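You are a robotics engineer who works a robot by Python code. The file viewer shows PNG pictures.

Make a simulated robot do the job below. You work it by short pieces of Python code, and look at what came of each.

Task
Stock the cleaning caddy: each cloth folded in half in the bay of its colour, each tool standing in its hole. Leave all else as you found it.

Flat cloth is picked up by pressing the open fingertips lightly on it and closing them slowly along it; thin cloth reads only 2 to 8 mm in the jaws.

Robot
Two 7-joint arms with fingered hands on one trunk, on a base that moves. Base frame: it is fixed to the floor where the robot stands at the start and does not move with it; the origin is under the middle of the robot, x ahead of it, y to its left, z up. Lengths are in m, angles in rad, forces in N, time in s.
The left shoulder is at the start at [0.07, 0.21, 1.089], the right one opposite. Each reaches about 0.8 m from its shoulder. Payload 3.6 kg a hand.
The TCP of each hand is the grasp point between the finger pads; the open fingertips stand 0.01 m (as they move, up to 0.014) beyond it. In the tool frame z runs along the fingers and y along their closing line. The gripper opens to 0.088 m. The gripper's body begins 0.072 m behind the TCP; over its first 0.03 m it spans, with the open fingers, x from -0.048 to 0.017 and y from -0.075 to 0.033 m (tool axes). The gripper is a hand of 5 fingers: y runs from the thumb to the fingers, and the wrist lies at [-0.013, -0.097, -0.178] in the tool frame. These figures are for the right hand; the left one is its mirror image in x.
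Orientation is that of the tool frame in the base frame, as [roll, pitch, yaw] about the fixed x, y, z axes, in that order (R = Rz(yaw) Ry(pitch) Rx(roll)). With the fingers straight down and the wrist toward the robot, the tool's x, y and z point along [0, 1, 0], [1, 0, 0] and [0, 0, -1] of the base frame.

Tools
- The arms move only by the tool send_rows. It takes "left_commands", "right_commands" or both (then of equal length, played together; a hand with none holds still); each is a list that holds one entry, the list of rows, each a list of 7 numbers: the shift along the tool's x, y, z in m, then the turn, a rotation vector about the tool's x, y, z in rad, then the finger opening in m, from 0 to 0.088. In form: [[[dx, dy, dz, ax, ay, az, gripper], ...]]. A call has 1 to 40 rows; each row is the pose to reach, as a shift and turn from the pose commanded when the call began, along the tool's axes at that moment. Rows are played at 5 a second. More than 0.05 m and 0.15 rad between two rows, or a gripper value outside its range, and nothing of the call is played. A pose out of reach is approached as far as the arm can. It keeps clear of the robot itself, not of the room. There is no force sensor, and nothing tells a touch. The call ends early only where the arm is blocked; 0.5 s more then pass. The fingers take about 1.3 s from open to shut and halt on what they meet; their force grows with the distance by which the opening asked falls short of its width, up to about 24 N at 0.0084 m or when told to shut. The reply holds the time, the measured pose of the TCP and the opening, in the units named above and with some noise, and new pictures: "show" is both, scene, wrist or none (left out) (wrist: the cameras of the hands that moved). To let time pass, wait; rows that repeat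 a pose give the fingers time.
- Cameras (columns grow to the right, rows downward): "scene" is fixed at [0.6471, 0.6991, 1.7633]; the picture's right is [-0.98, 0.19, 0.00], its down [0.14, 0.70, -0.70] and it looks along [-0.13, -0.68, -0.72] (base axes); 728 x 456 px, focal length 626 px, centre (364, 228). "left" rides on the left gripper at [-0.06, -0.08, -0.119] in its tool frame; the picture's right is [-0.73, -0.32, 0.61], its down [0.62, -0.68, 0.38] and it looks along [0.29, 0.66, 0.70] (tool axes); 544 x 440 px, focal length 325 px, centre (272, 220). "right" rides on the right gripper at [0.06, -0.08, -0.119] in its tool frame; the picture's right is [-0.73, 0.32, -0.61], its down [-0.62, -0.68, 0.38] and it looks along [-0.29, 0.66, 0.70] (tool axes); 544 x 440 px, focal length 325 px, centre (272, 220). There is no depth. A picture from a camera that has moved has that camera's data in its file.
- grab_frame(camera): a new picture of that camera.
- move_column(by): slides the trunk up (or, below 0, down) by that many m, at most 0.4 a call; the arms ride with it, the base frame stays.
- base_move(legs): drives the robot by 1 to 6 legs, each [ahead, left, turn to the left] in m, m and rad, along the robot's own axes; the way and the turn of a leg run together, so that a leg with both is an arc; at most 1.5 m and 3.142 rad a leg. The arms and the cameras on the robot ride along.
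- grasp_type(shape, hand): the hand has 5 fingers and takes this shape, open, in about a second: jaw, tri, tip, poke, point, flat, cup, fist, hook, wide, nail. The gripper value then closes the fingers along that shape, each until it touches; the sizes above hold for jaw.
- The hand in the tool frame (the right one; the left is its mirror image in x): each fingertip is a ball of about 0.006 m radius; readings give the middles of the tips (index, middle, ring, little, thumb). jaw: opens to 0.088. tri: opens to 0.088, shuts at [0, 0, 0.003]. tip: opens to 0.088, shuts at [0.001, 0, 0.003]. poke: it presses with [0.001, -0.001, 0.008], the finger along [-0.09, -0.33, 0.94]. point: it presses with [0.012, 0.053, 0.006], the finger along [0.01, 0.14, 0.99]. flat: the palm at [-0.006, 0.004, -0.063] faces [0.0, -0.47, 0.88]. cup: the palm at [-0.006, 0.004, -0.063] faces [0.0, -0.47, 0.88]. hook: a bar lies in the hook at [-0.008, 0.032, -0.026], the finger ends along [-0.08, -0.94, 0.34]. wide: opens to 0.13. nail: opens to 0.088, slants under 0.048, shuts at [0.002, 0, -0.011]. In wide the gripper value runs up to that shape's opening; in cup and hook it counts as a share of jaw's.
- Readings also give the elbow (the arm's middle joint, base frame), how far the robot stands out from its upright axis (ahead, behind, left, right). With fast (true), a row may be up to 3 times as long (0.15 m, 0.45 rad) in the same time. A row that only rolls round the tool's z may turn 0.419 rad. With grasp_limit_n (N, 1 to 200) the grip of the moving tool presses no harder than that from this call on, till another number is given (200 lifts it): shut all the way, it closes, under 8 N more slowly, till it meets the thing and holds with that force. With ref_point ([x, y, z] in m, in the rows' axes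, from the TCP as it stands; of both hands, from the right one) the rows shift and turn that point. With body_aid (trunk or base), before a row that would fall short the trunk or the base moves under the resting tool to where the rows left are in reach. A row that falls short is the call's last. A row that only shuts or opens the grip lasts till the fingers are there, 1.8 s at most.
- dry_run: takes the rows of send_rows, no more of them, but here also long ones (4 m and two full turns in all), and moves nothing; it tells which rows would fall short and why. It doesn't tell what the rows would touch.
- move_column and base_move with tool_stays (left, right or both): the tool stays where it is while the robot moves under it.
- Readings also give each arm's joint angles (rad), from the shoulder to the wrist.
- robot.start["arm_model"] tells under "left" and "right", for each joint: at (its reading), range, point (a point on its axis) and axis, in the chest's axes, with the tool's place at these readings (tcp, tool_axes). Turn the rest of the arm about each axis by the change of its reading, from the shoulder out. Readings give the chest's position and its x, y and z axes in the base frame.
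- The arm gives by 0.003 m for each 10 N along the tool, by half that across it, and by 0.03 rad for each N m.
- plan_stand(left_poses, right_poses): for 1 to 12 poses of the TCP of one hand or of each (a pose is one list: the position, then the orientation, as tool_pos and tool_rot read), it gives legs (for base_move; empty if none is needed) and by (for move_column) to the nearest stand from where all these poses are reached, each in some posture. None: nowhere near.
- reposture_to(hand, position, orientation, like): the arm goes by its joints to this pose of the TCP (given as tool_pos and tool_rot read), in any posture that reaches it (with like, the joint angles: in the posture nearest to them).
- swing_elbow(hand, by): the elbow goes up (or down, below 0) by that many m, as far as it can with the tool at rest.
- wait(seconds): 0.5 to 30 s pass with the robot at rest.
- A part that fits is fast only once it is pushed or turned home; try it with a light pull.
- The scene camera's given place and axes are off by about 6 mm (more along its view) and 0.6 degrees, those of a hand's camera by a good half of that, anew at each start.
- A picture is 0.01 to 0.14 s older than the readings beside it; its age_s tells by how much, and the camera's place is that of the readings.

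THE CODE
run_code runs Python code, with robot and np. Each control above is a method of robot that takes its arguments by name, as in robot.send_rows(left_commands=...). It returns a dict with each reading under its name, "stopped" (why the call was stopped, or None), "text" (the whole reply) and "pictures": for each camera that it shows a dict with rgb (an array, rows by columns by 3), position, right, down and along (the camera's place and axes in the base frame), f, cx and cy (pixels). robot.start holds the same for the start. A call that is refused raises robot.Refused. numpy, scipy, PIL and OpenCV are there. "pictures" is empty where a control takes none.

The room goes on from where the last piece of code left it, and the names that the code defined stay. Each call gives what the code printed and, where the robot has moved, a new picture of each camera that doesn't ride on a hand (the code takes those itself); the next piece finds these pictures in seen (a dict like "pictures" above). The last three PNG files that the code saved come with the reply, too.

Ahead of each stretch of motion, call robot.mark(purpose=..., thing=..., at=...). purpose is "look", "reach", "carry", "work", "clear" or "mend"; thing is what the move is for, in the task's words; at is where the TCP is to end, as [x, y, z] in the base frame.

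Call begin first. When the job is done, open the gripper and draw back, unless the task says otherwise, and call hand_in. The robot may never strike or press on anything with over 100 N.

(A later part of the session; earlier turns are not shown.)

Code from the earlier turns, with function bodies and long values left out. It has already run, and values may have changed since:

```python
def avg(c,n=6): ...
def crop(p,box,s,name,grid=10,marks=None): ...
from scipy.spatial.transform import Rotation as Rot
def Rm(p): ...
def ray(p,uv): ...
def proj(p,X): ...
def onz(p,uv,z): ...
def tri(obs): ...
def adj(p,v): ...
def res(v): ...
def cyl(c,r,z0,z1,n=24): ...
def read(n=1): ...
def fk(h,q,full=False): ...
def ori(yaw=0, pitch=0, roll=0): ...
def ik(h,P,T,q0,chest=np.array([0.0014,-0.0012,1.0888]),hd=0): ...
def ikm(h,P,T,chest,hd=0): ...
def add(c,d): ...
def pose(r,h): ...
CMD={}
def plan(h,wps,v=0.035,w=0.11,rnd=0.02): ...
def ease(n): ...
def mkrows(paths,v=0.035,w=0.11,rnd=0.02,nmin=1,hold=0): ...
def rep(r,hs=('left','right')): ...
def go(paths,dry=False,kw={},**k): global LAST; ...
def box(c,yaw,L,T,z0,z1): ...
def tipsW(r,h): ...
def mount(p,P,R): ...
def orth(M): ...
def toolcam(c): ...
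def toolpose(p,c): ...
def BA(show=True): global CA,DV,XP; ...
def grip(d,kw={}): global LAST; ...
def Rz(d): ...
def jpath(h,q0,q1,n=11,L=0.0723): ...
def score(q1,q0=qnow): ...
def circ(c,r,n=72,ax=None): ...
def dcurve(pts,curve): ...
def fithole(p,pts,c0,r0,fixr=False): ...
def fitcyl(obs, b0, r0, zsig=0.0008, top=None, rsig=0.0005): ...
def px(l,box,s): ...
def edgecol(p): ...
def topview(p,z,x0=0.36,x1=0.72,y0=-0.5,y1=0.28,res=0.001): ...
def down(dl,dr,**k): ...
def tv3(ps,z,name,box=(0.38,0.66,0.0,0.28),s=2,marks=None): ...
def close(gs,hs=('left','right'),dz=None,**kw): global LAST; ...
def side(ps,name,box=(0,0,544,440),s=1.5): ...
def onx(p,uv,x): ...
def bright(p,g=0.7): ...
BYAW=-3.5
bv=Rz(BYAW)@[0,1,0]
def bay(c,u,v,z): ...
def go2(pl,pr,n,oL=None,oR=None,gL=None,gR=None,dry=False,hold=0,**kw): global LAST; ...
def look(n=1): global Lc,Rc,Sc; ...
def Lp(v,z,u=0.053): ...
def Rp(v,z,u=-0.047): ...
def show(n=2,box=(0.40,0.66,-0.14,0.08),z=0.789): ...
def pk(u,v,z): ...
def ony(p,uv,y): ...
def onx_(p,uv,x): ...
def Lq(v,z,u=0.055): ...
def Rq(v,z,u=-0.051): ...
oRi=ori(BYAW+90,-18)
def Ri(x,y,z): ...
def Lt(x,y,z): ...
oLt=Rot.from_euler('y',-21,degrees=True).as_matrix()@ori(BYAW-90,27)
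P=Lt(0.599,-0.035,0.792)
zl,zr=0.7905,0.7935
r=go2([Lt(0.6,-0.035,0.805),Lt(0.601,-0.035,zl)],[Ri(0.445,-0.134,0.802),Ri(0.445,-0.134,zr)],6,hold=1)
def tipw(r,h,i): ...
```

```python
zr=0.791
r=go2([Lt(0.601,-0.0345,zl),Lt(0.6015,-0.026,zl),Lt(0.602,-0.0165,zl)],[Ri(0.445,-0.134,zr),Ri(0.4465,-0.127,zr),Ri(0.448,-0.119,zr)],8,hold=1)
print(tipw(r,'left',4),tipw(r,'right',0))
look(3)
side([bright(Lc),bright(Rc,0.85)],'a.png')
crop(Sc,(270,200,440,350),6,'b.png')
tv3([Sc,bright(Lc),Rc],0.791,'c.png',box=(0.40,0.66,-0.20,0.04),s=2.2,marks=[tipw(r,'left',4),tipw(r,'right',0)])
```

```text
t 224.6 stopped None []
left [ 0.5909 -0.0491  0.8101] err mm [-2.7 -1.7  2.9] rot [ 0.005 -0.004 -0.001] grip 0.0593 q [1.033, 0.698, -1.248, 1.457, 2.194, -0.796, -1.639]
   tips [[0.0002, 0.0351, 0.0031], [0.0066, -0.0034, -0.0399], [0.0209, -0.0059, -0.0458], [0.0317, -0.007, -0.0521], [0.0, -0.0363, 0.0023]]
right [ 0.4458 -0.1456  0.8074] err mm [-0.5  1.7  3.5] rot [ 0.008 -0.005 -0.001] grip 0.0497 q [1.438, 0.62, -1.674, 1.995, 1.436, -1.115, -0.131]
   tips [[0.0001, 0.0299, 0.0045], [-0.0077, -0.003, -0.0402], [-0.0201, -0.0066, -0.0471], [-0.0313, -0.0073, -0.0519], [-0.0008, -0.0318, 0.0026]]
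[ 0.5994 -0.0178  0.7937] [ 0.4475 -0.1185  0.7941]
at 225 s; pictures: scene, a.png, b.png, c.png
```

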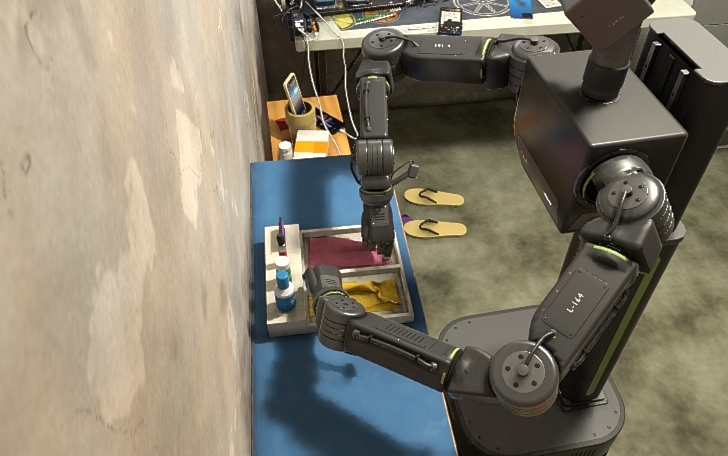

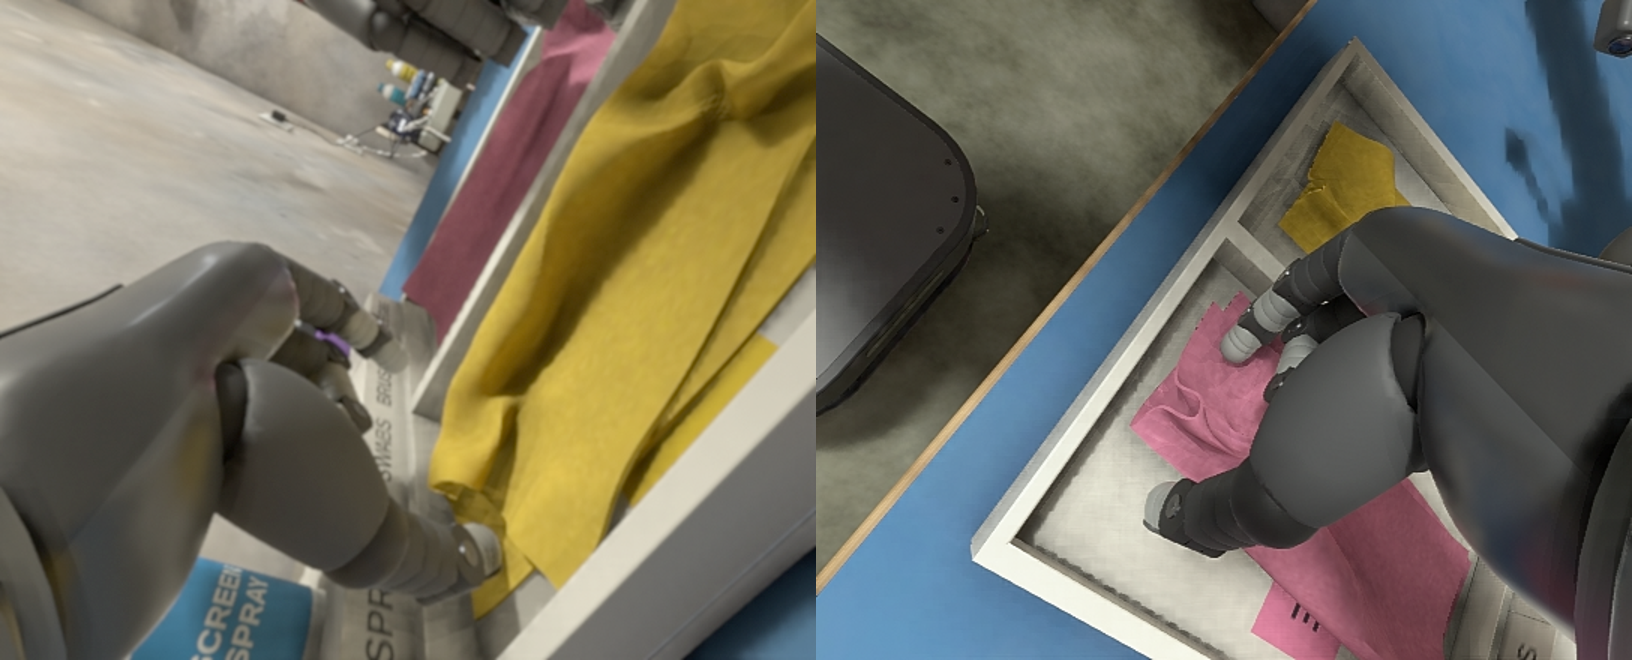

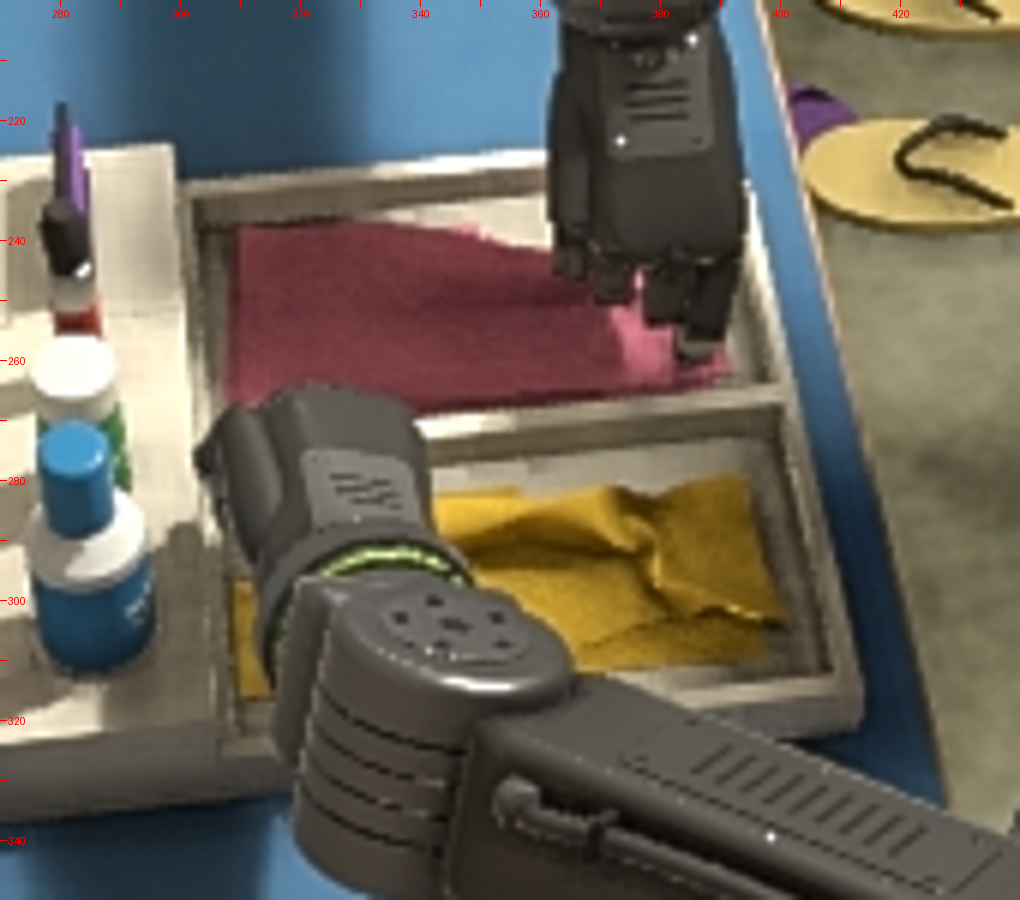

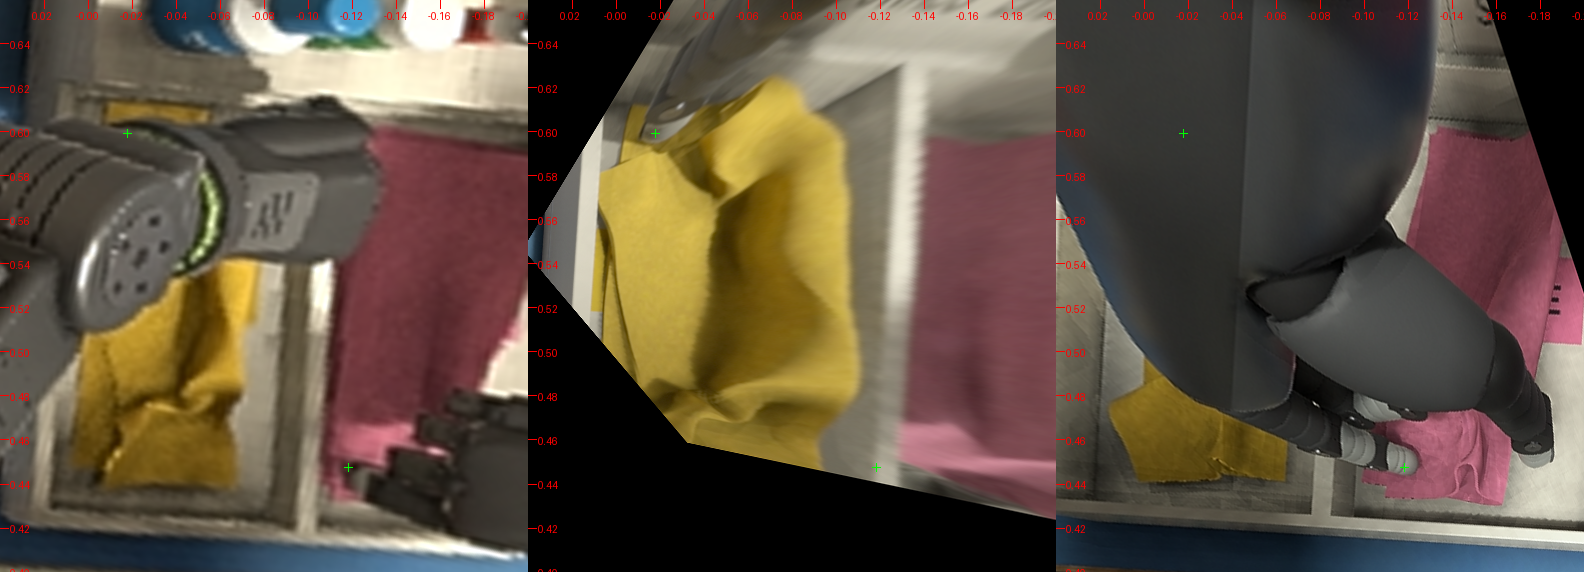

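```python
robot.mark(purpose='work',thing='pink cloth',at=[float(x) for x in Ri(0.4465,-0.129,zr)])
go({'right':[(Ri(0.4465,-0.129,zr+0.001),oRi,0.05)]},nmin=4)
robot.mark(purpose='reach',thing='yellow cloth',at=[float(x) for x in Lt(0.577,0.0,0.826)])
oLt=Rot.from_euler('y',-21,degrees=True).as_matrix()@ori(BYAW-90,17)
go2([CMD['left'][0]+[-0.002,0,0.018],CMD['left'][0]+[-0.012,0.006,0.03],Lt(0.577,0.0,0.83)],[Ri(0.4465,-0.129,0.812),Ri(0.45,-0.09,0.835),Ri(0.456,-0.028,0.828)],10,oL=oLt,hold=1)
look(3)
side([bright(Lc),bright(Rc,0.85)],'a.png')
crop(Sc,(270,200,440,350),6,'b.png')
tv3([Sc,bright(Lc),Rc],0.791,'c.png',box=(0.42,0.64,-0.11,0.04),s=3.5)
```

```text
t 226.0 stopped None []
right [ 0.4452 -0.1561  0.8078] err mm [0.4 1.2 2.9] rot [ 0.008 -0.005 -0.001] grip 0.0545 q [1.438, 0.651, -1.672, 2.016, 1.438, -1.115, -0.141]
   tips [[0.0, 0.0347, 0.0025], [-0.0077, -0.003, -0.0402], [-0.0201, -0.0066, -0.0471], [-0.0313, -0.0073, -0.0519], [-0.0008, -0.0318, 0.0026]]
t 229.4 stopped None []
left [ 0.5699 -0.0331  0.8425] err mm [-0.6  0.5  1.2] rot [-0.     0.002 -0.001] grip 0.0594 q [1.222, 0.82, -1.408, 1.709, 1.969, -0.707, -1.264]
   tips [[0.0002, 0.0351, 0.0031], [0.0066, -0.0034, -0.0399], [0.0209, -0.0059, -0.0458], [0.0317, -0.007, -0.0521], [-0.0004, -0.0372, 0.0021]]
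right [ 0.4545 -0.0561  0.8408] err mm [ 0.2  0.2 -0.1] rot [ 0.001 -0.    -0.001] grip 0.0488 q [1.504, 0.325, -1.63, 1.815, 1.491, -1.176, -0.016]
   tips [[0.0002, 0.0314, 0.0021], [-0.0077, -0.003, -0.0402], [-0.0201, -0.0066, -0.0471], [-0.0313, -0.0073, -0.0519], [-0.0008, -0.0318, 0.0026]]
at 229 s; pictures: scene, a.png, b.png, c.png
```

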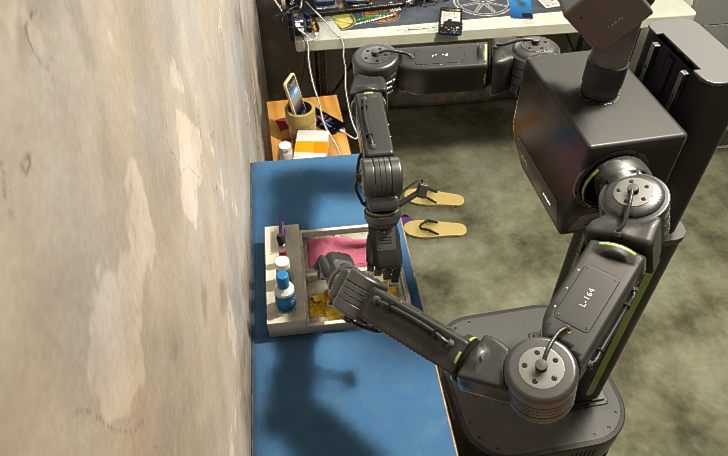

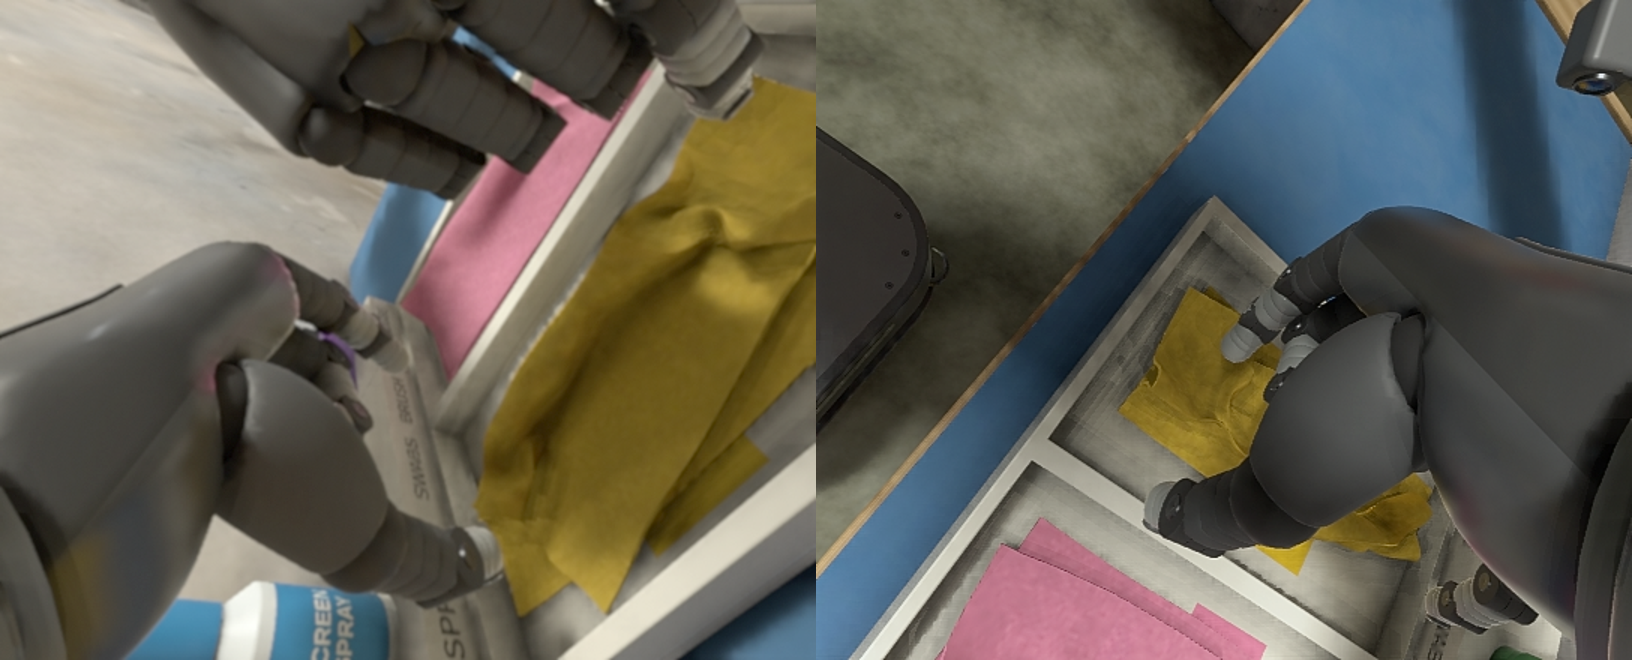

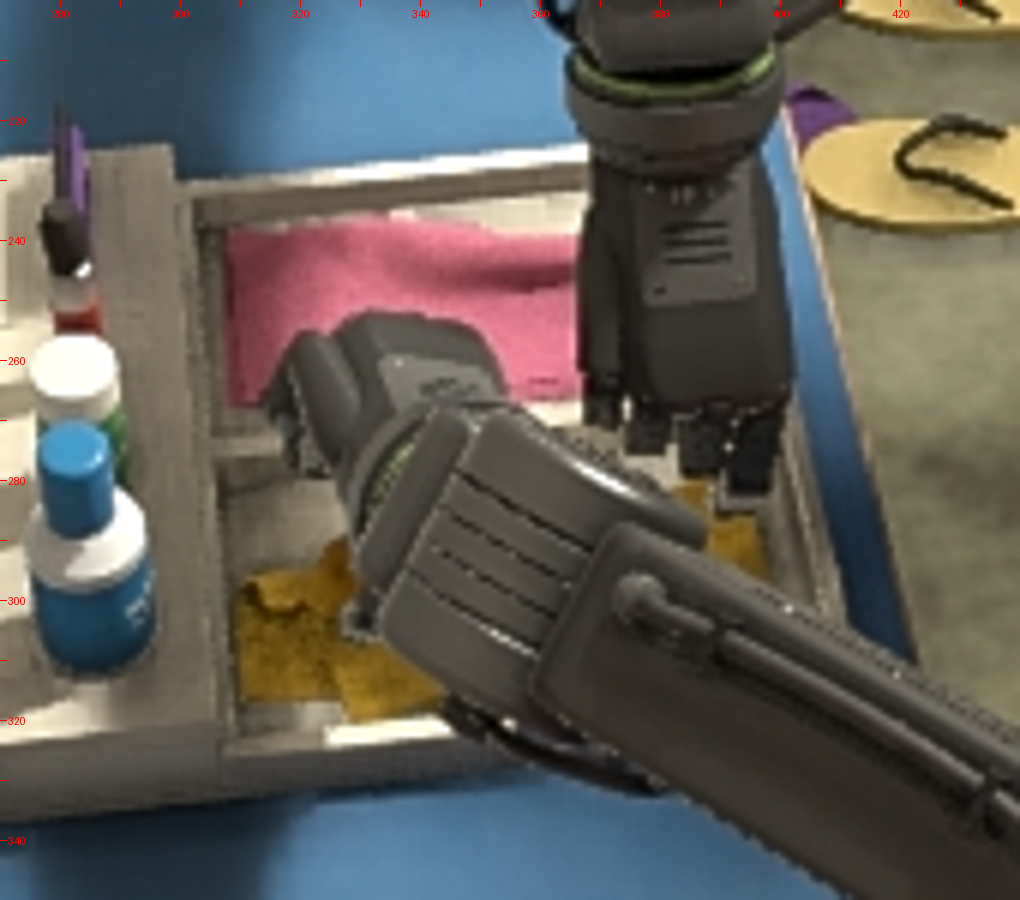

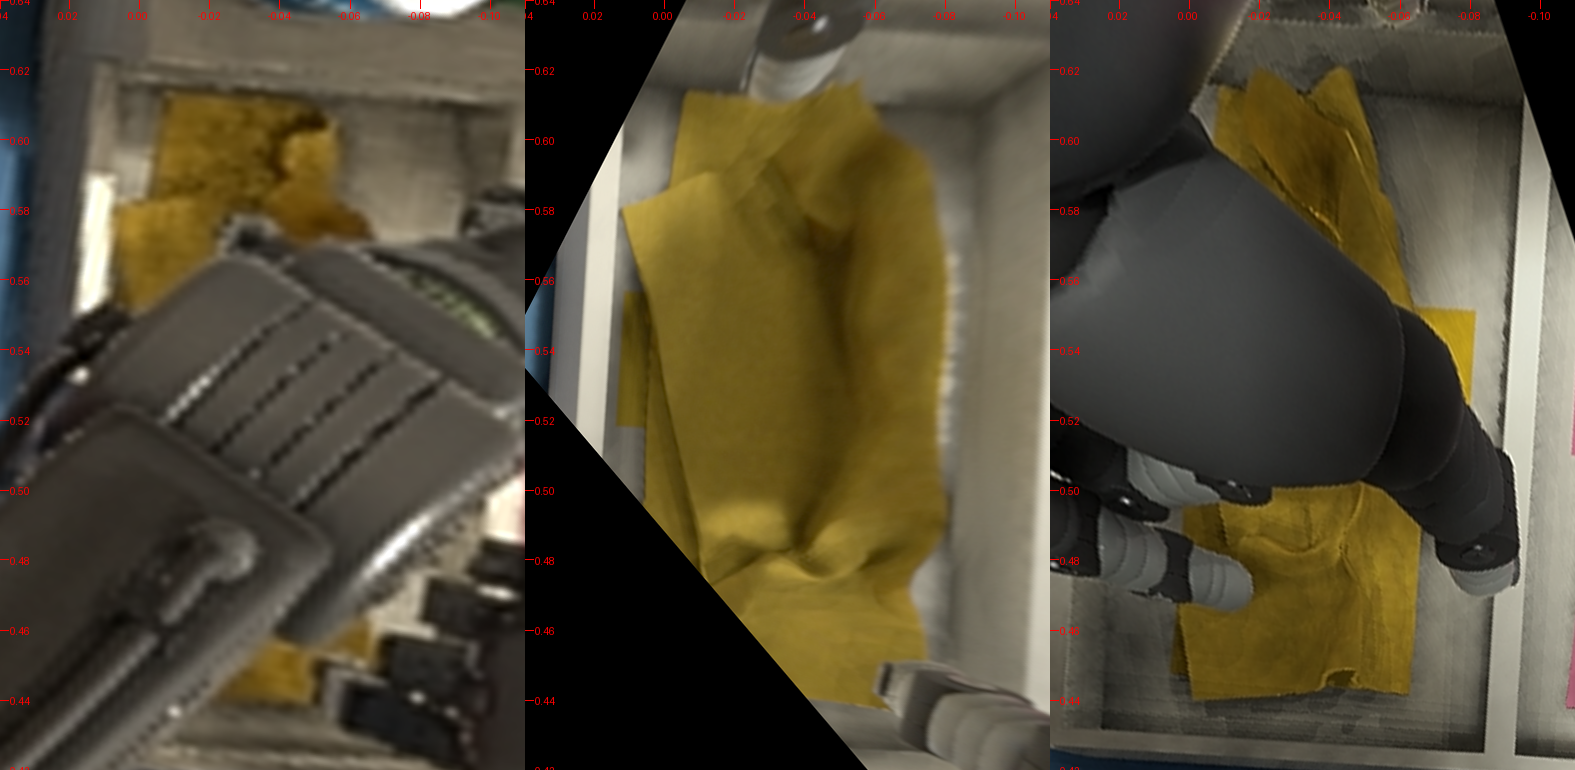

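```python
oLt=Rot.from_euler('y',-21,degrees=True).as_matrix()@ori(BYAW-90,11)
robot.mark(purpose='work',thing='yellow cloth',at=[float(x) for x in Lt(0.6,-0.003,0.791)])
zl=0.7908;zr=0.792
r=go2([Lt(0.5755,0.0015,0.81),Lt(0.5755,0.002,zl)],[Ri(0.454,-0.02,0.808),Ri(0.453,-0.02,zr)],7,oL=oLt,hold=1)
print(tipw(r,'left',4),tipw(r,'right',0))
look(2);side([bright(Lc),bright(Rc,0.85)],'b.png')
r=go({'left':[(Lt(0.588,0.0,zl),oLt,0.06),(Lt(0.601,-0.003,zl),oLt,0.06)]},nmin=8,hold=1)
print(tipw(r,'left',4),tipw(r,'right',0))
look(3)
side([bright(Lc),bright(Rc,0.85)],'a.png')
tv3([Sc,bright(Lc),Rc],0.791,'c.png',box=(0.42,0.64,-0.11,0.04),s=3.5)
```

```text
t 231.6 stopped None []
left [ 0.5675 -0.0339  0.8019] err mm [-2.7 -1.1  3.2] rot [ 0.006 -0.001  0.002] grip 0.0605 q [1.223, 0.787, -1.499, 1.705, 1.784, -0.653, -1.134]
   tips [[0.0002, 0.0351, 0.0031], [0.0066, -0.0034, -0.0399], [0.0209, -0.0059, -0.0458], [0.0317, -0.007, -0.0521], [0.0008, -0.0363, 0.0029]]
right [ 0.4524 -0.0481  0.8059] err mm [1.1 0.2 1. ] rot [ 0.003 -0.001 -0.003] grip 0.0484 q [1.44, 0.297, -1.67, 1.784, 1.417, -1.127, -0.01]
   tips [[0.0004, 0.0307, 0.003], [-0.0077, -0.003, -0.0402], [-0.0201, -0.0066, -0.0471], [-0.0313, -0.0073, -0.0519], [-0.0008, -0.0318, 0.0026]]
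[0.5737 0.0011 0.794 ] [ 0.4538 -0.0198  0.7937]
t 233.9 stopped None []
left [ 0.5939 -0.0379  0.802 ] err mm [-1.8 -0.1  3.3] rot [ 0.007 -0.001  0.001] grip 0.0596 q [1.239, 0.723, -1.492, 1.585, 1.85, -0.684, -1.21]
   tips [[0.0002, 0.0351, 0.0031], [0.0066, -0.0034, -0.0399], [0.0209, -0.0059, -0.0458], [0.0317, -0.007, -0.0521], [0.0005, -0.0368, 0.0016]]
[ 0.5994 -0.0021  0.7952] [ 0.4537 -0.0199  0.7935]
at 234 s; pictures: scene, b.png, a.png, c.png
```

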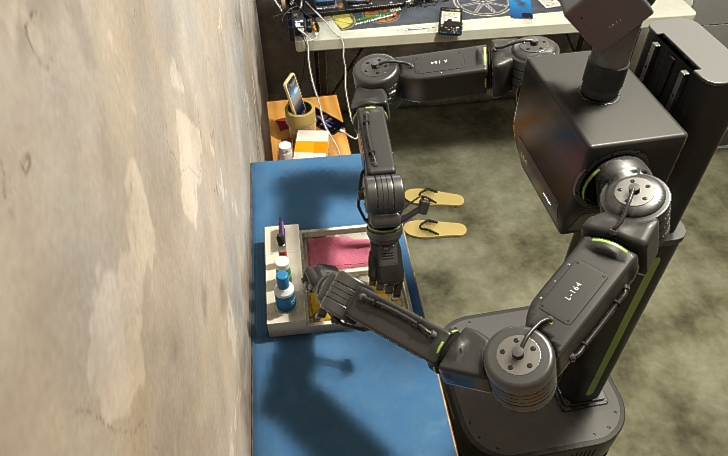

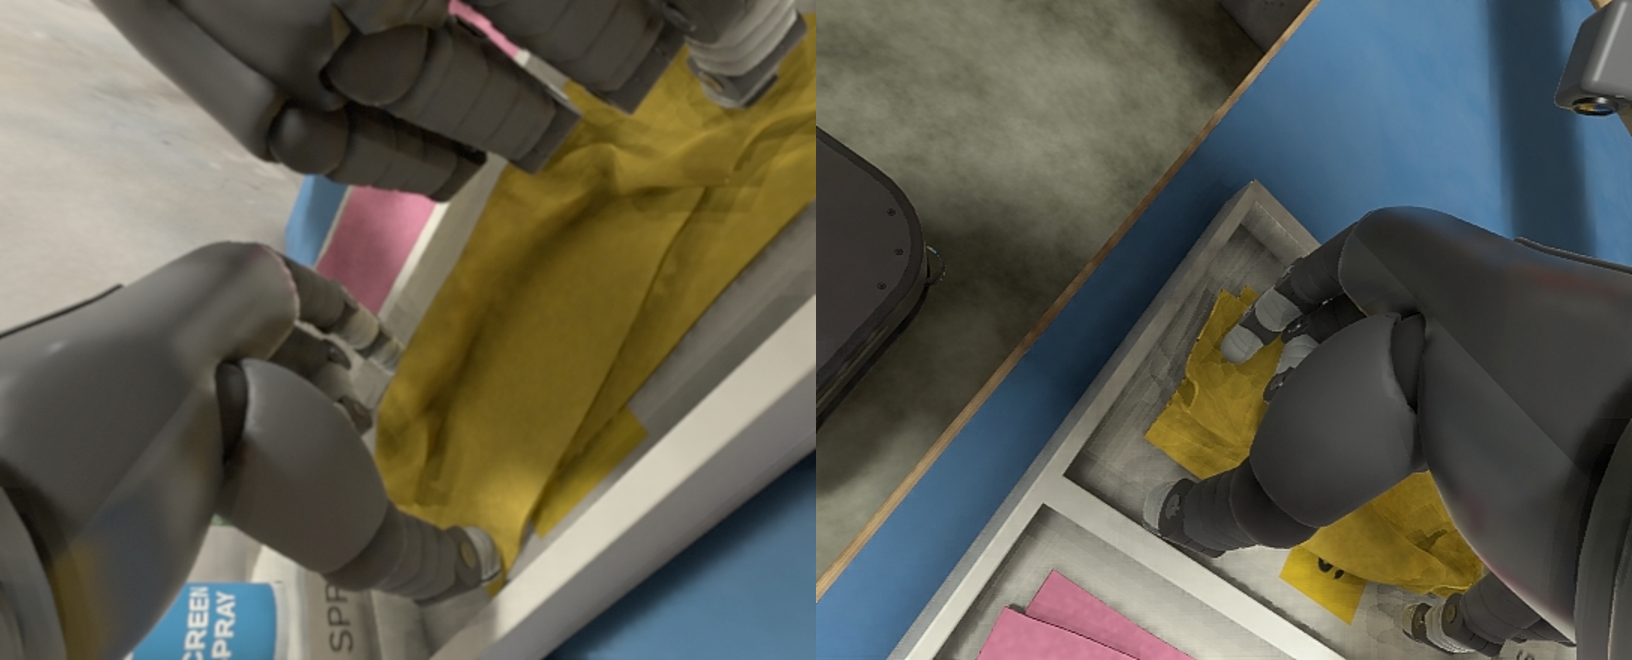

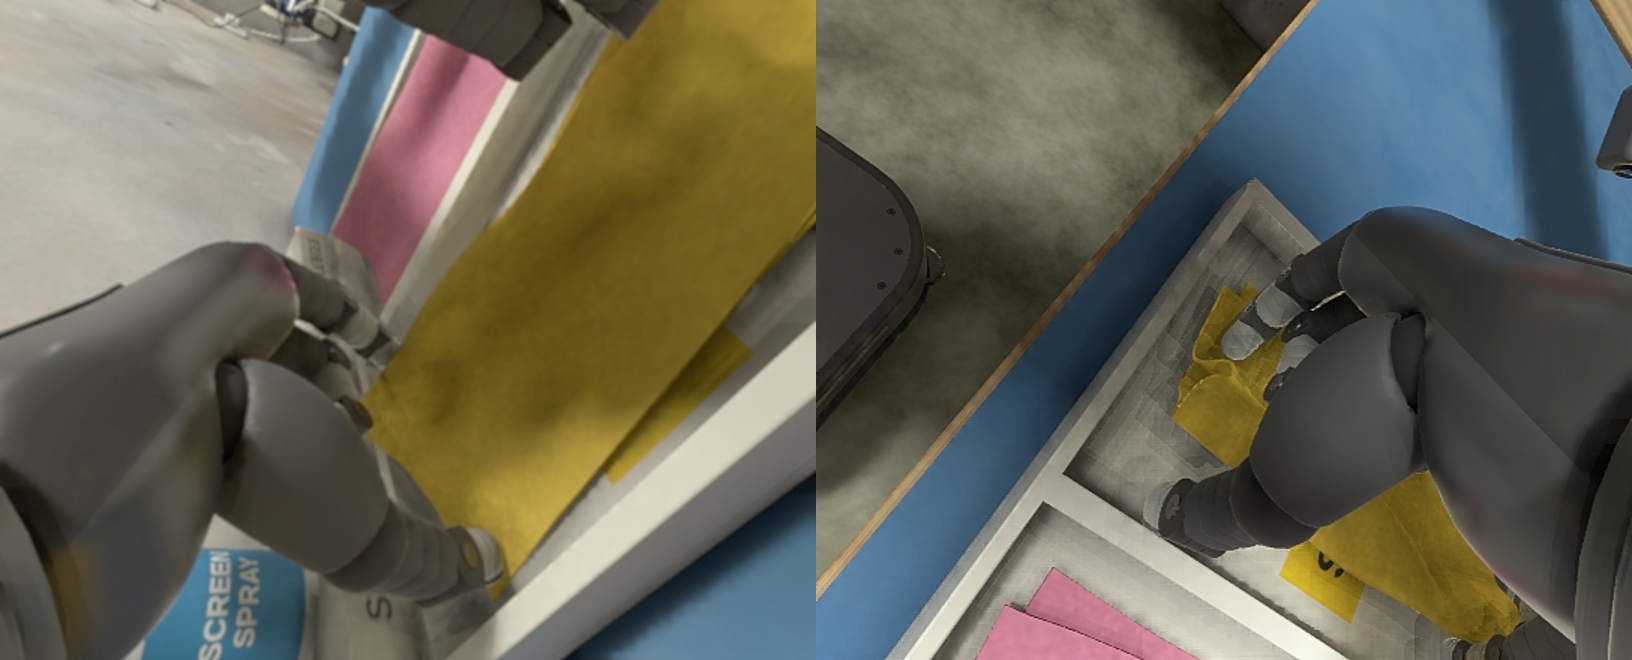

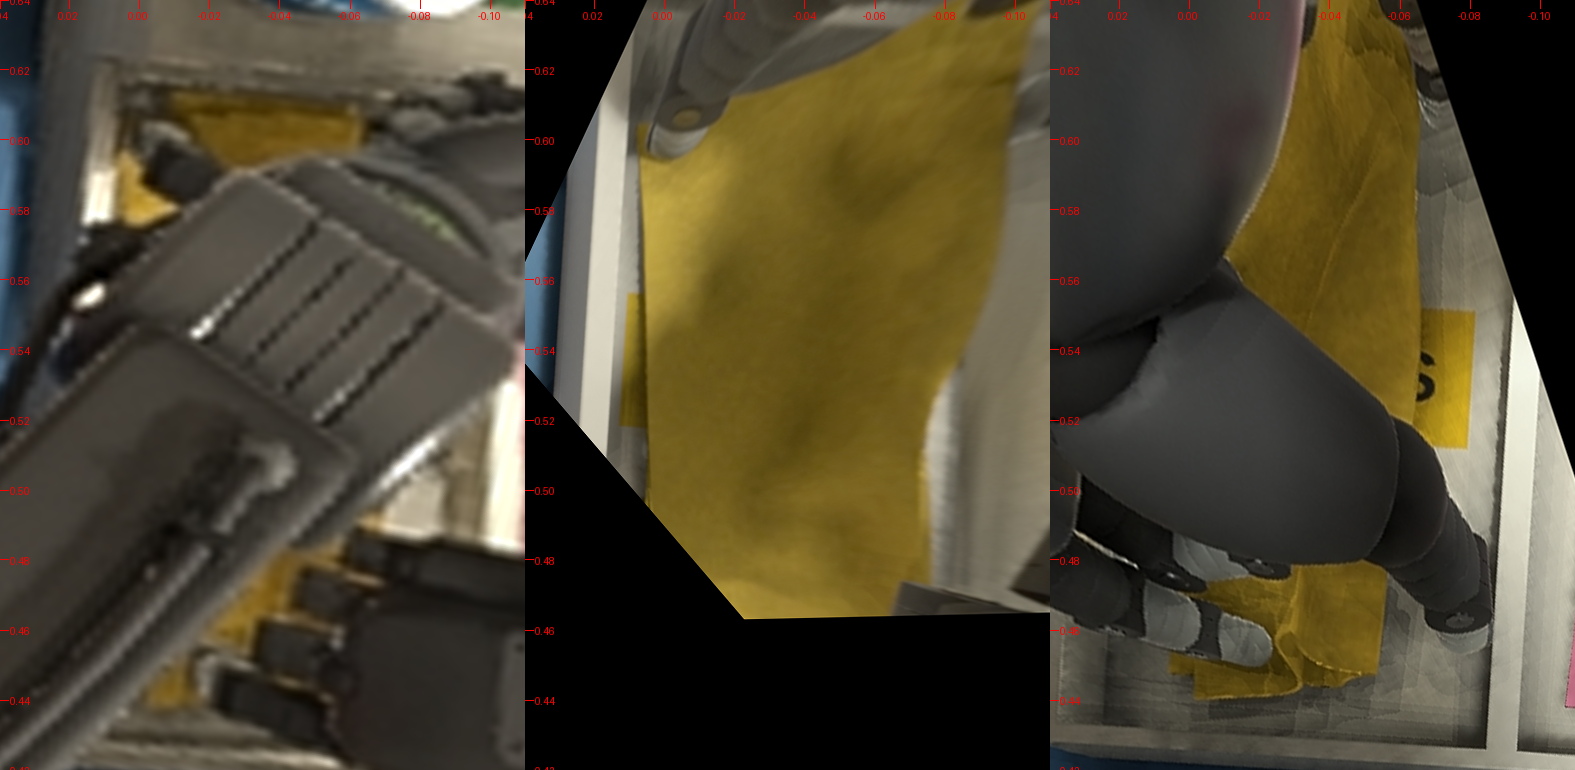

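```python
robot.mark(purpose='clear',thing='yellow cloth',at=[float(x) for x in Lt(0.575,0.01,0.85)])
r=go2([Lt(0.599,-0.003,0.808),Lt(0.575,0.02,0.855)],[Ri(0.453,-0.02,0.808),Ri(0.45,-0.05,0.85)],7)
look(4)
side([bright(Lc),bright(Rc,0.85)],'a.png')
crop(Sc,(270,200,440,350),6,'b.png')
tv3([Sc,bright(Lc),Rc],0.791,'c.png',box=(0.42,0.64,-0.11,0.04),s=3.5)
```

```text
t 235.8 stopped None []
left [ 0.5673 -0.0155  0.8628] err mm [-2.4 -0.7 -0.1] rot [ 0.002 -0.    -0.001] grip 0.0589 q [1.325, 0.864, -1.449, 1.777, 1.852, -0.757, -1.094]
   tips [[0.0002, 0.0351, 0.0031], [0.0066, -0.0034, -0.0399], [0.0209, -0.0059, -0.0458], [0.0317, -0.007, -0.0521], [0.0, -0.0356, 0.0019]]
right [ 0.4463 -0.0769  0.864 ] err mm [-2.   1.4  1.1] rot [-0.001 -0.002 -0.003] grip 0.0488 q [1.545, 0.403, -1.604, 1.902, 1.531, -1.204, -0.01]
   tips [[0.0008, 0.031, 0.0031], [-0.0077, -0.003, -0.0402], [-0.0201, -0.0066, -0.0471], [-0.0313, -0.0073, -0.0519], [-0.0008, -0.0318, 0.0026]]
at 236 s; pictures: scene, a.png, b.png, c.png
```

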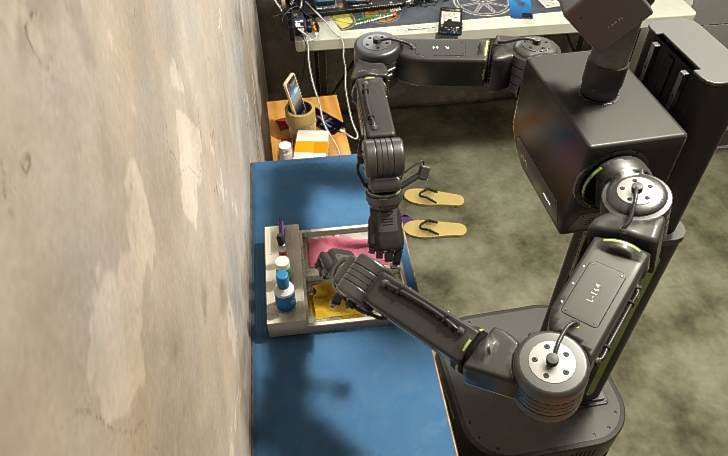

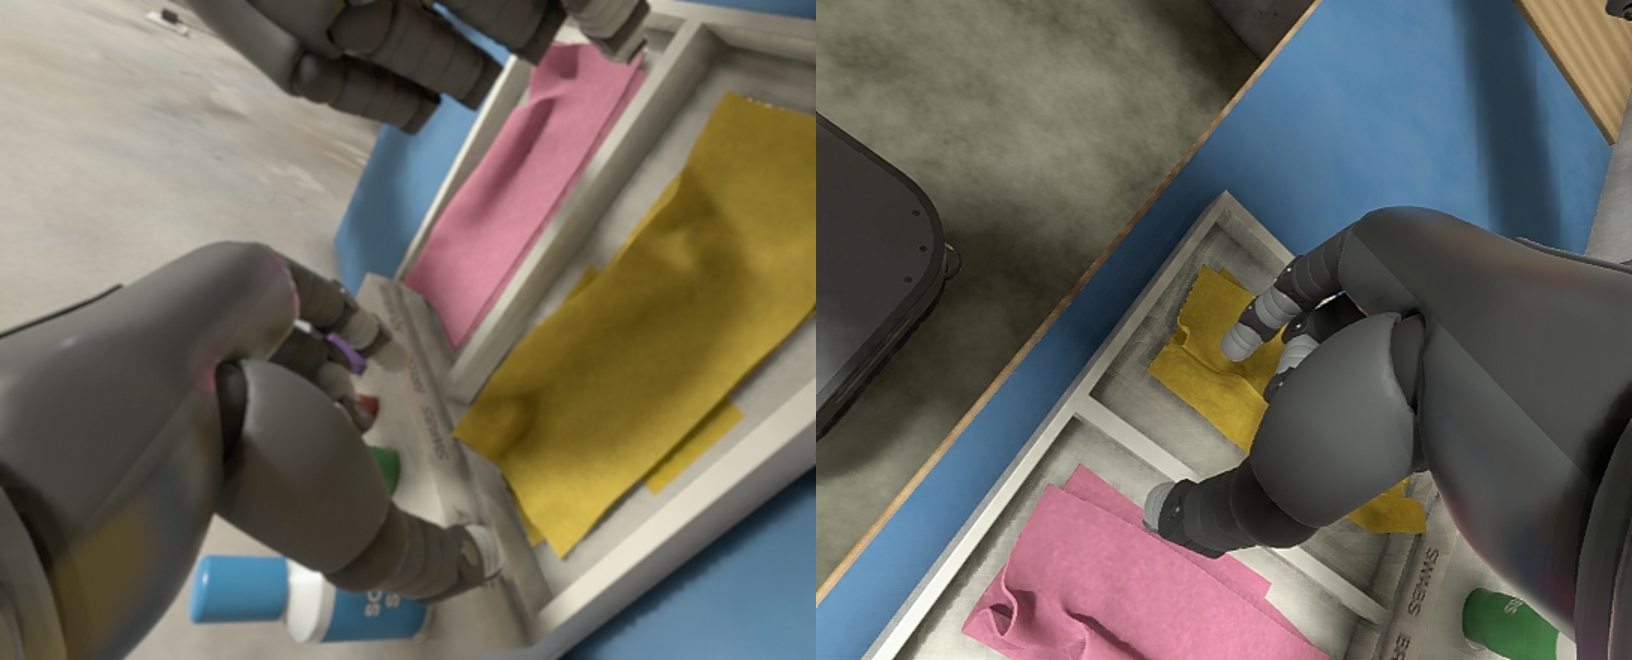

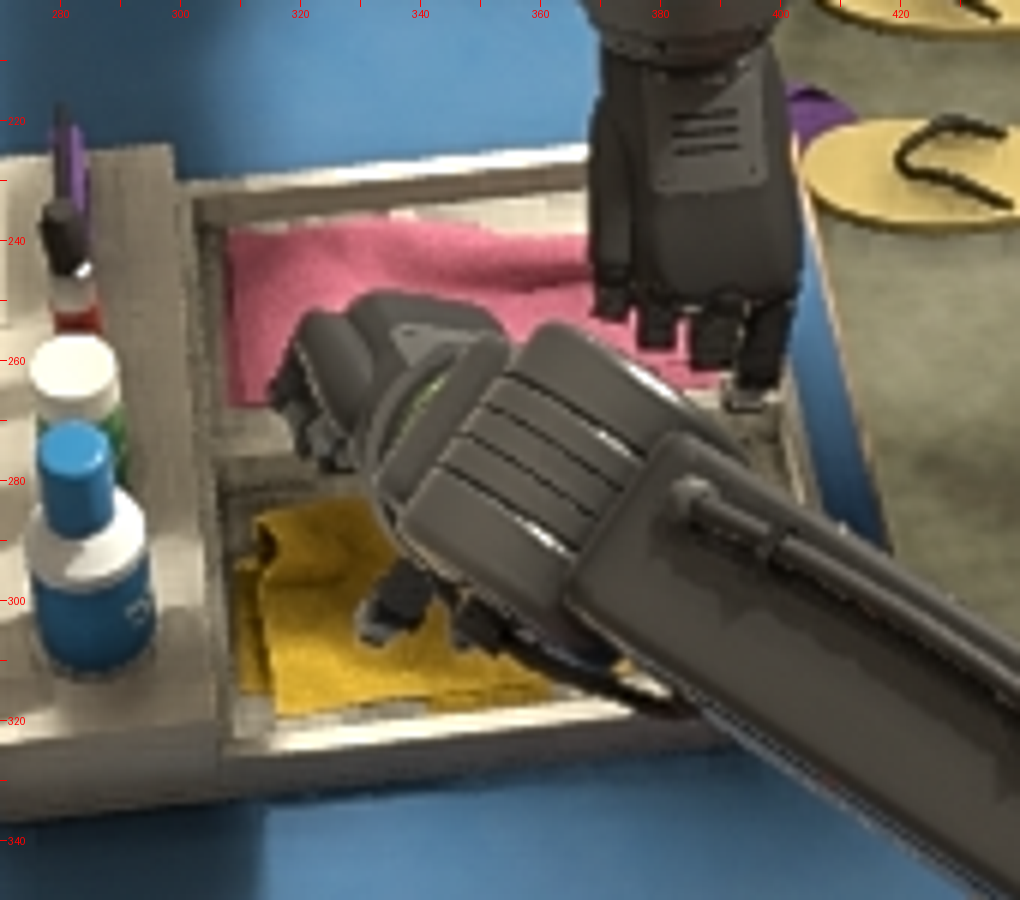

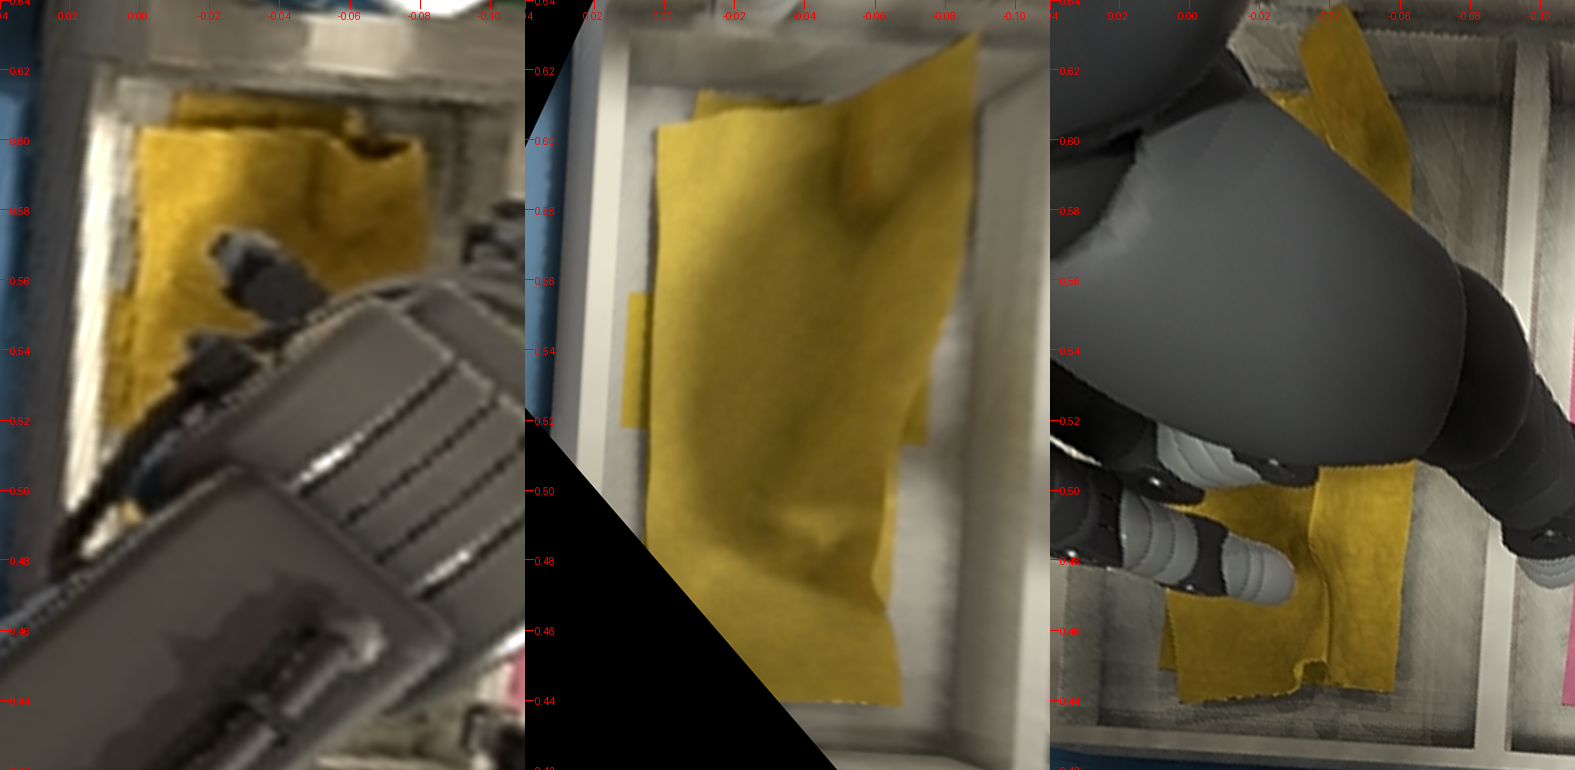

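```python
print('apex',tri([(Lc,(453/1.5,434/1.5)),(Rc,((1426-816)/1.5,531/1.5))]))
oLt=Rot.from_euler('y',-21,degrees=True).as_matrix()@ori(BYAW-90,7)
THB=np.array([0,-0.0165,0.0025])
p0=Lt(0.589,-0.012,0.7932)
robot.mark(purpose='work',thing='yellow cloth',at=[float(x) for x in p0-0.014*bv])
r=go({'left':[(p0+[-0.004,0,0.03],oLt,0.02),(p0,oLt,0.02)]},nmin=9,rnd=0.01,hold=1)
print(tipw(r,'left',4),tipw(r,'left',0))
n=8;P0,R0,_=CMD['left'];d=-0.014*bv+np.array([0,0,0.002])
rows=[[*map(float,R0.T@d*(i+1)/n),0,0,0,0.02+0.034*(i+1)/n] for i in range(n)];rows.append(rows[-1])
r=robot.send_rows(left_commands=[rows]);CMD['left']=[P0+d,R0,0.054];LAST=r;rep(r,['left'])
print(tipw(r,'left',4),tipw(r,'left',0))
look(3)
side([bright(Lc),bright(Rc,0.85)],'a.png')
tv3([Sc,bright(Lc),Rc],0.791,'c.png',box=(0.42,0.64,-0.11,0.04),s=3.5)
```

```text
apex [ 0.6005 -0.0539  0.8218]
t 238.1 stopped None []
left [ 0.5861 -0.0282  0.7992] err mm [-0.4 -0.2  2.2] rot [-0.002 -0.003  0.002] grip 0.0205 q [1.267, 0.75, -1.534, 1.646, 1.745, -0.675, -1.093]
   tips [[-0.001, 0.0151, 0.0031], [0.0068, -0.0036, -0.0393], [0.0209, -0.0059, -0.0458], [0.0297, -0.0073, -0.0521], [0.0002, -0.0154, 0.0017]]
[ 0.5884 -0.0132  0.7963] [ 0.5848 -0.0435  0.7974]
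t 240.5 stopped None []
left [ 0.584  -0.0422  0.8002] err mm [-1.6 -0.2  1.2] rot [-0.    -0.003  0.   ] grip 0.0549 q [1.278, 0.723, -1.543, 1.653, 1.707, -0.668, -1.037]
   tips [[-0.0004, 0.0323, 0.0033], [0.0068, -0.0036, -0.0393], [0.0209, -0.0059, -0.0458], [0.0297, -0.0073, -0.0521], [-0.0009, -0.0375, 0.0029]]
[ 0.5879 -0.0053  0.7937] [ 0.5816 -0.0746  0.8   ]
at 241 s; pictures: scene, a.png, c.png
```

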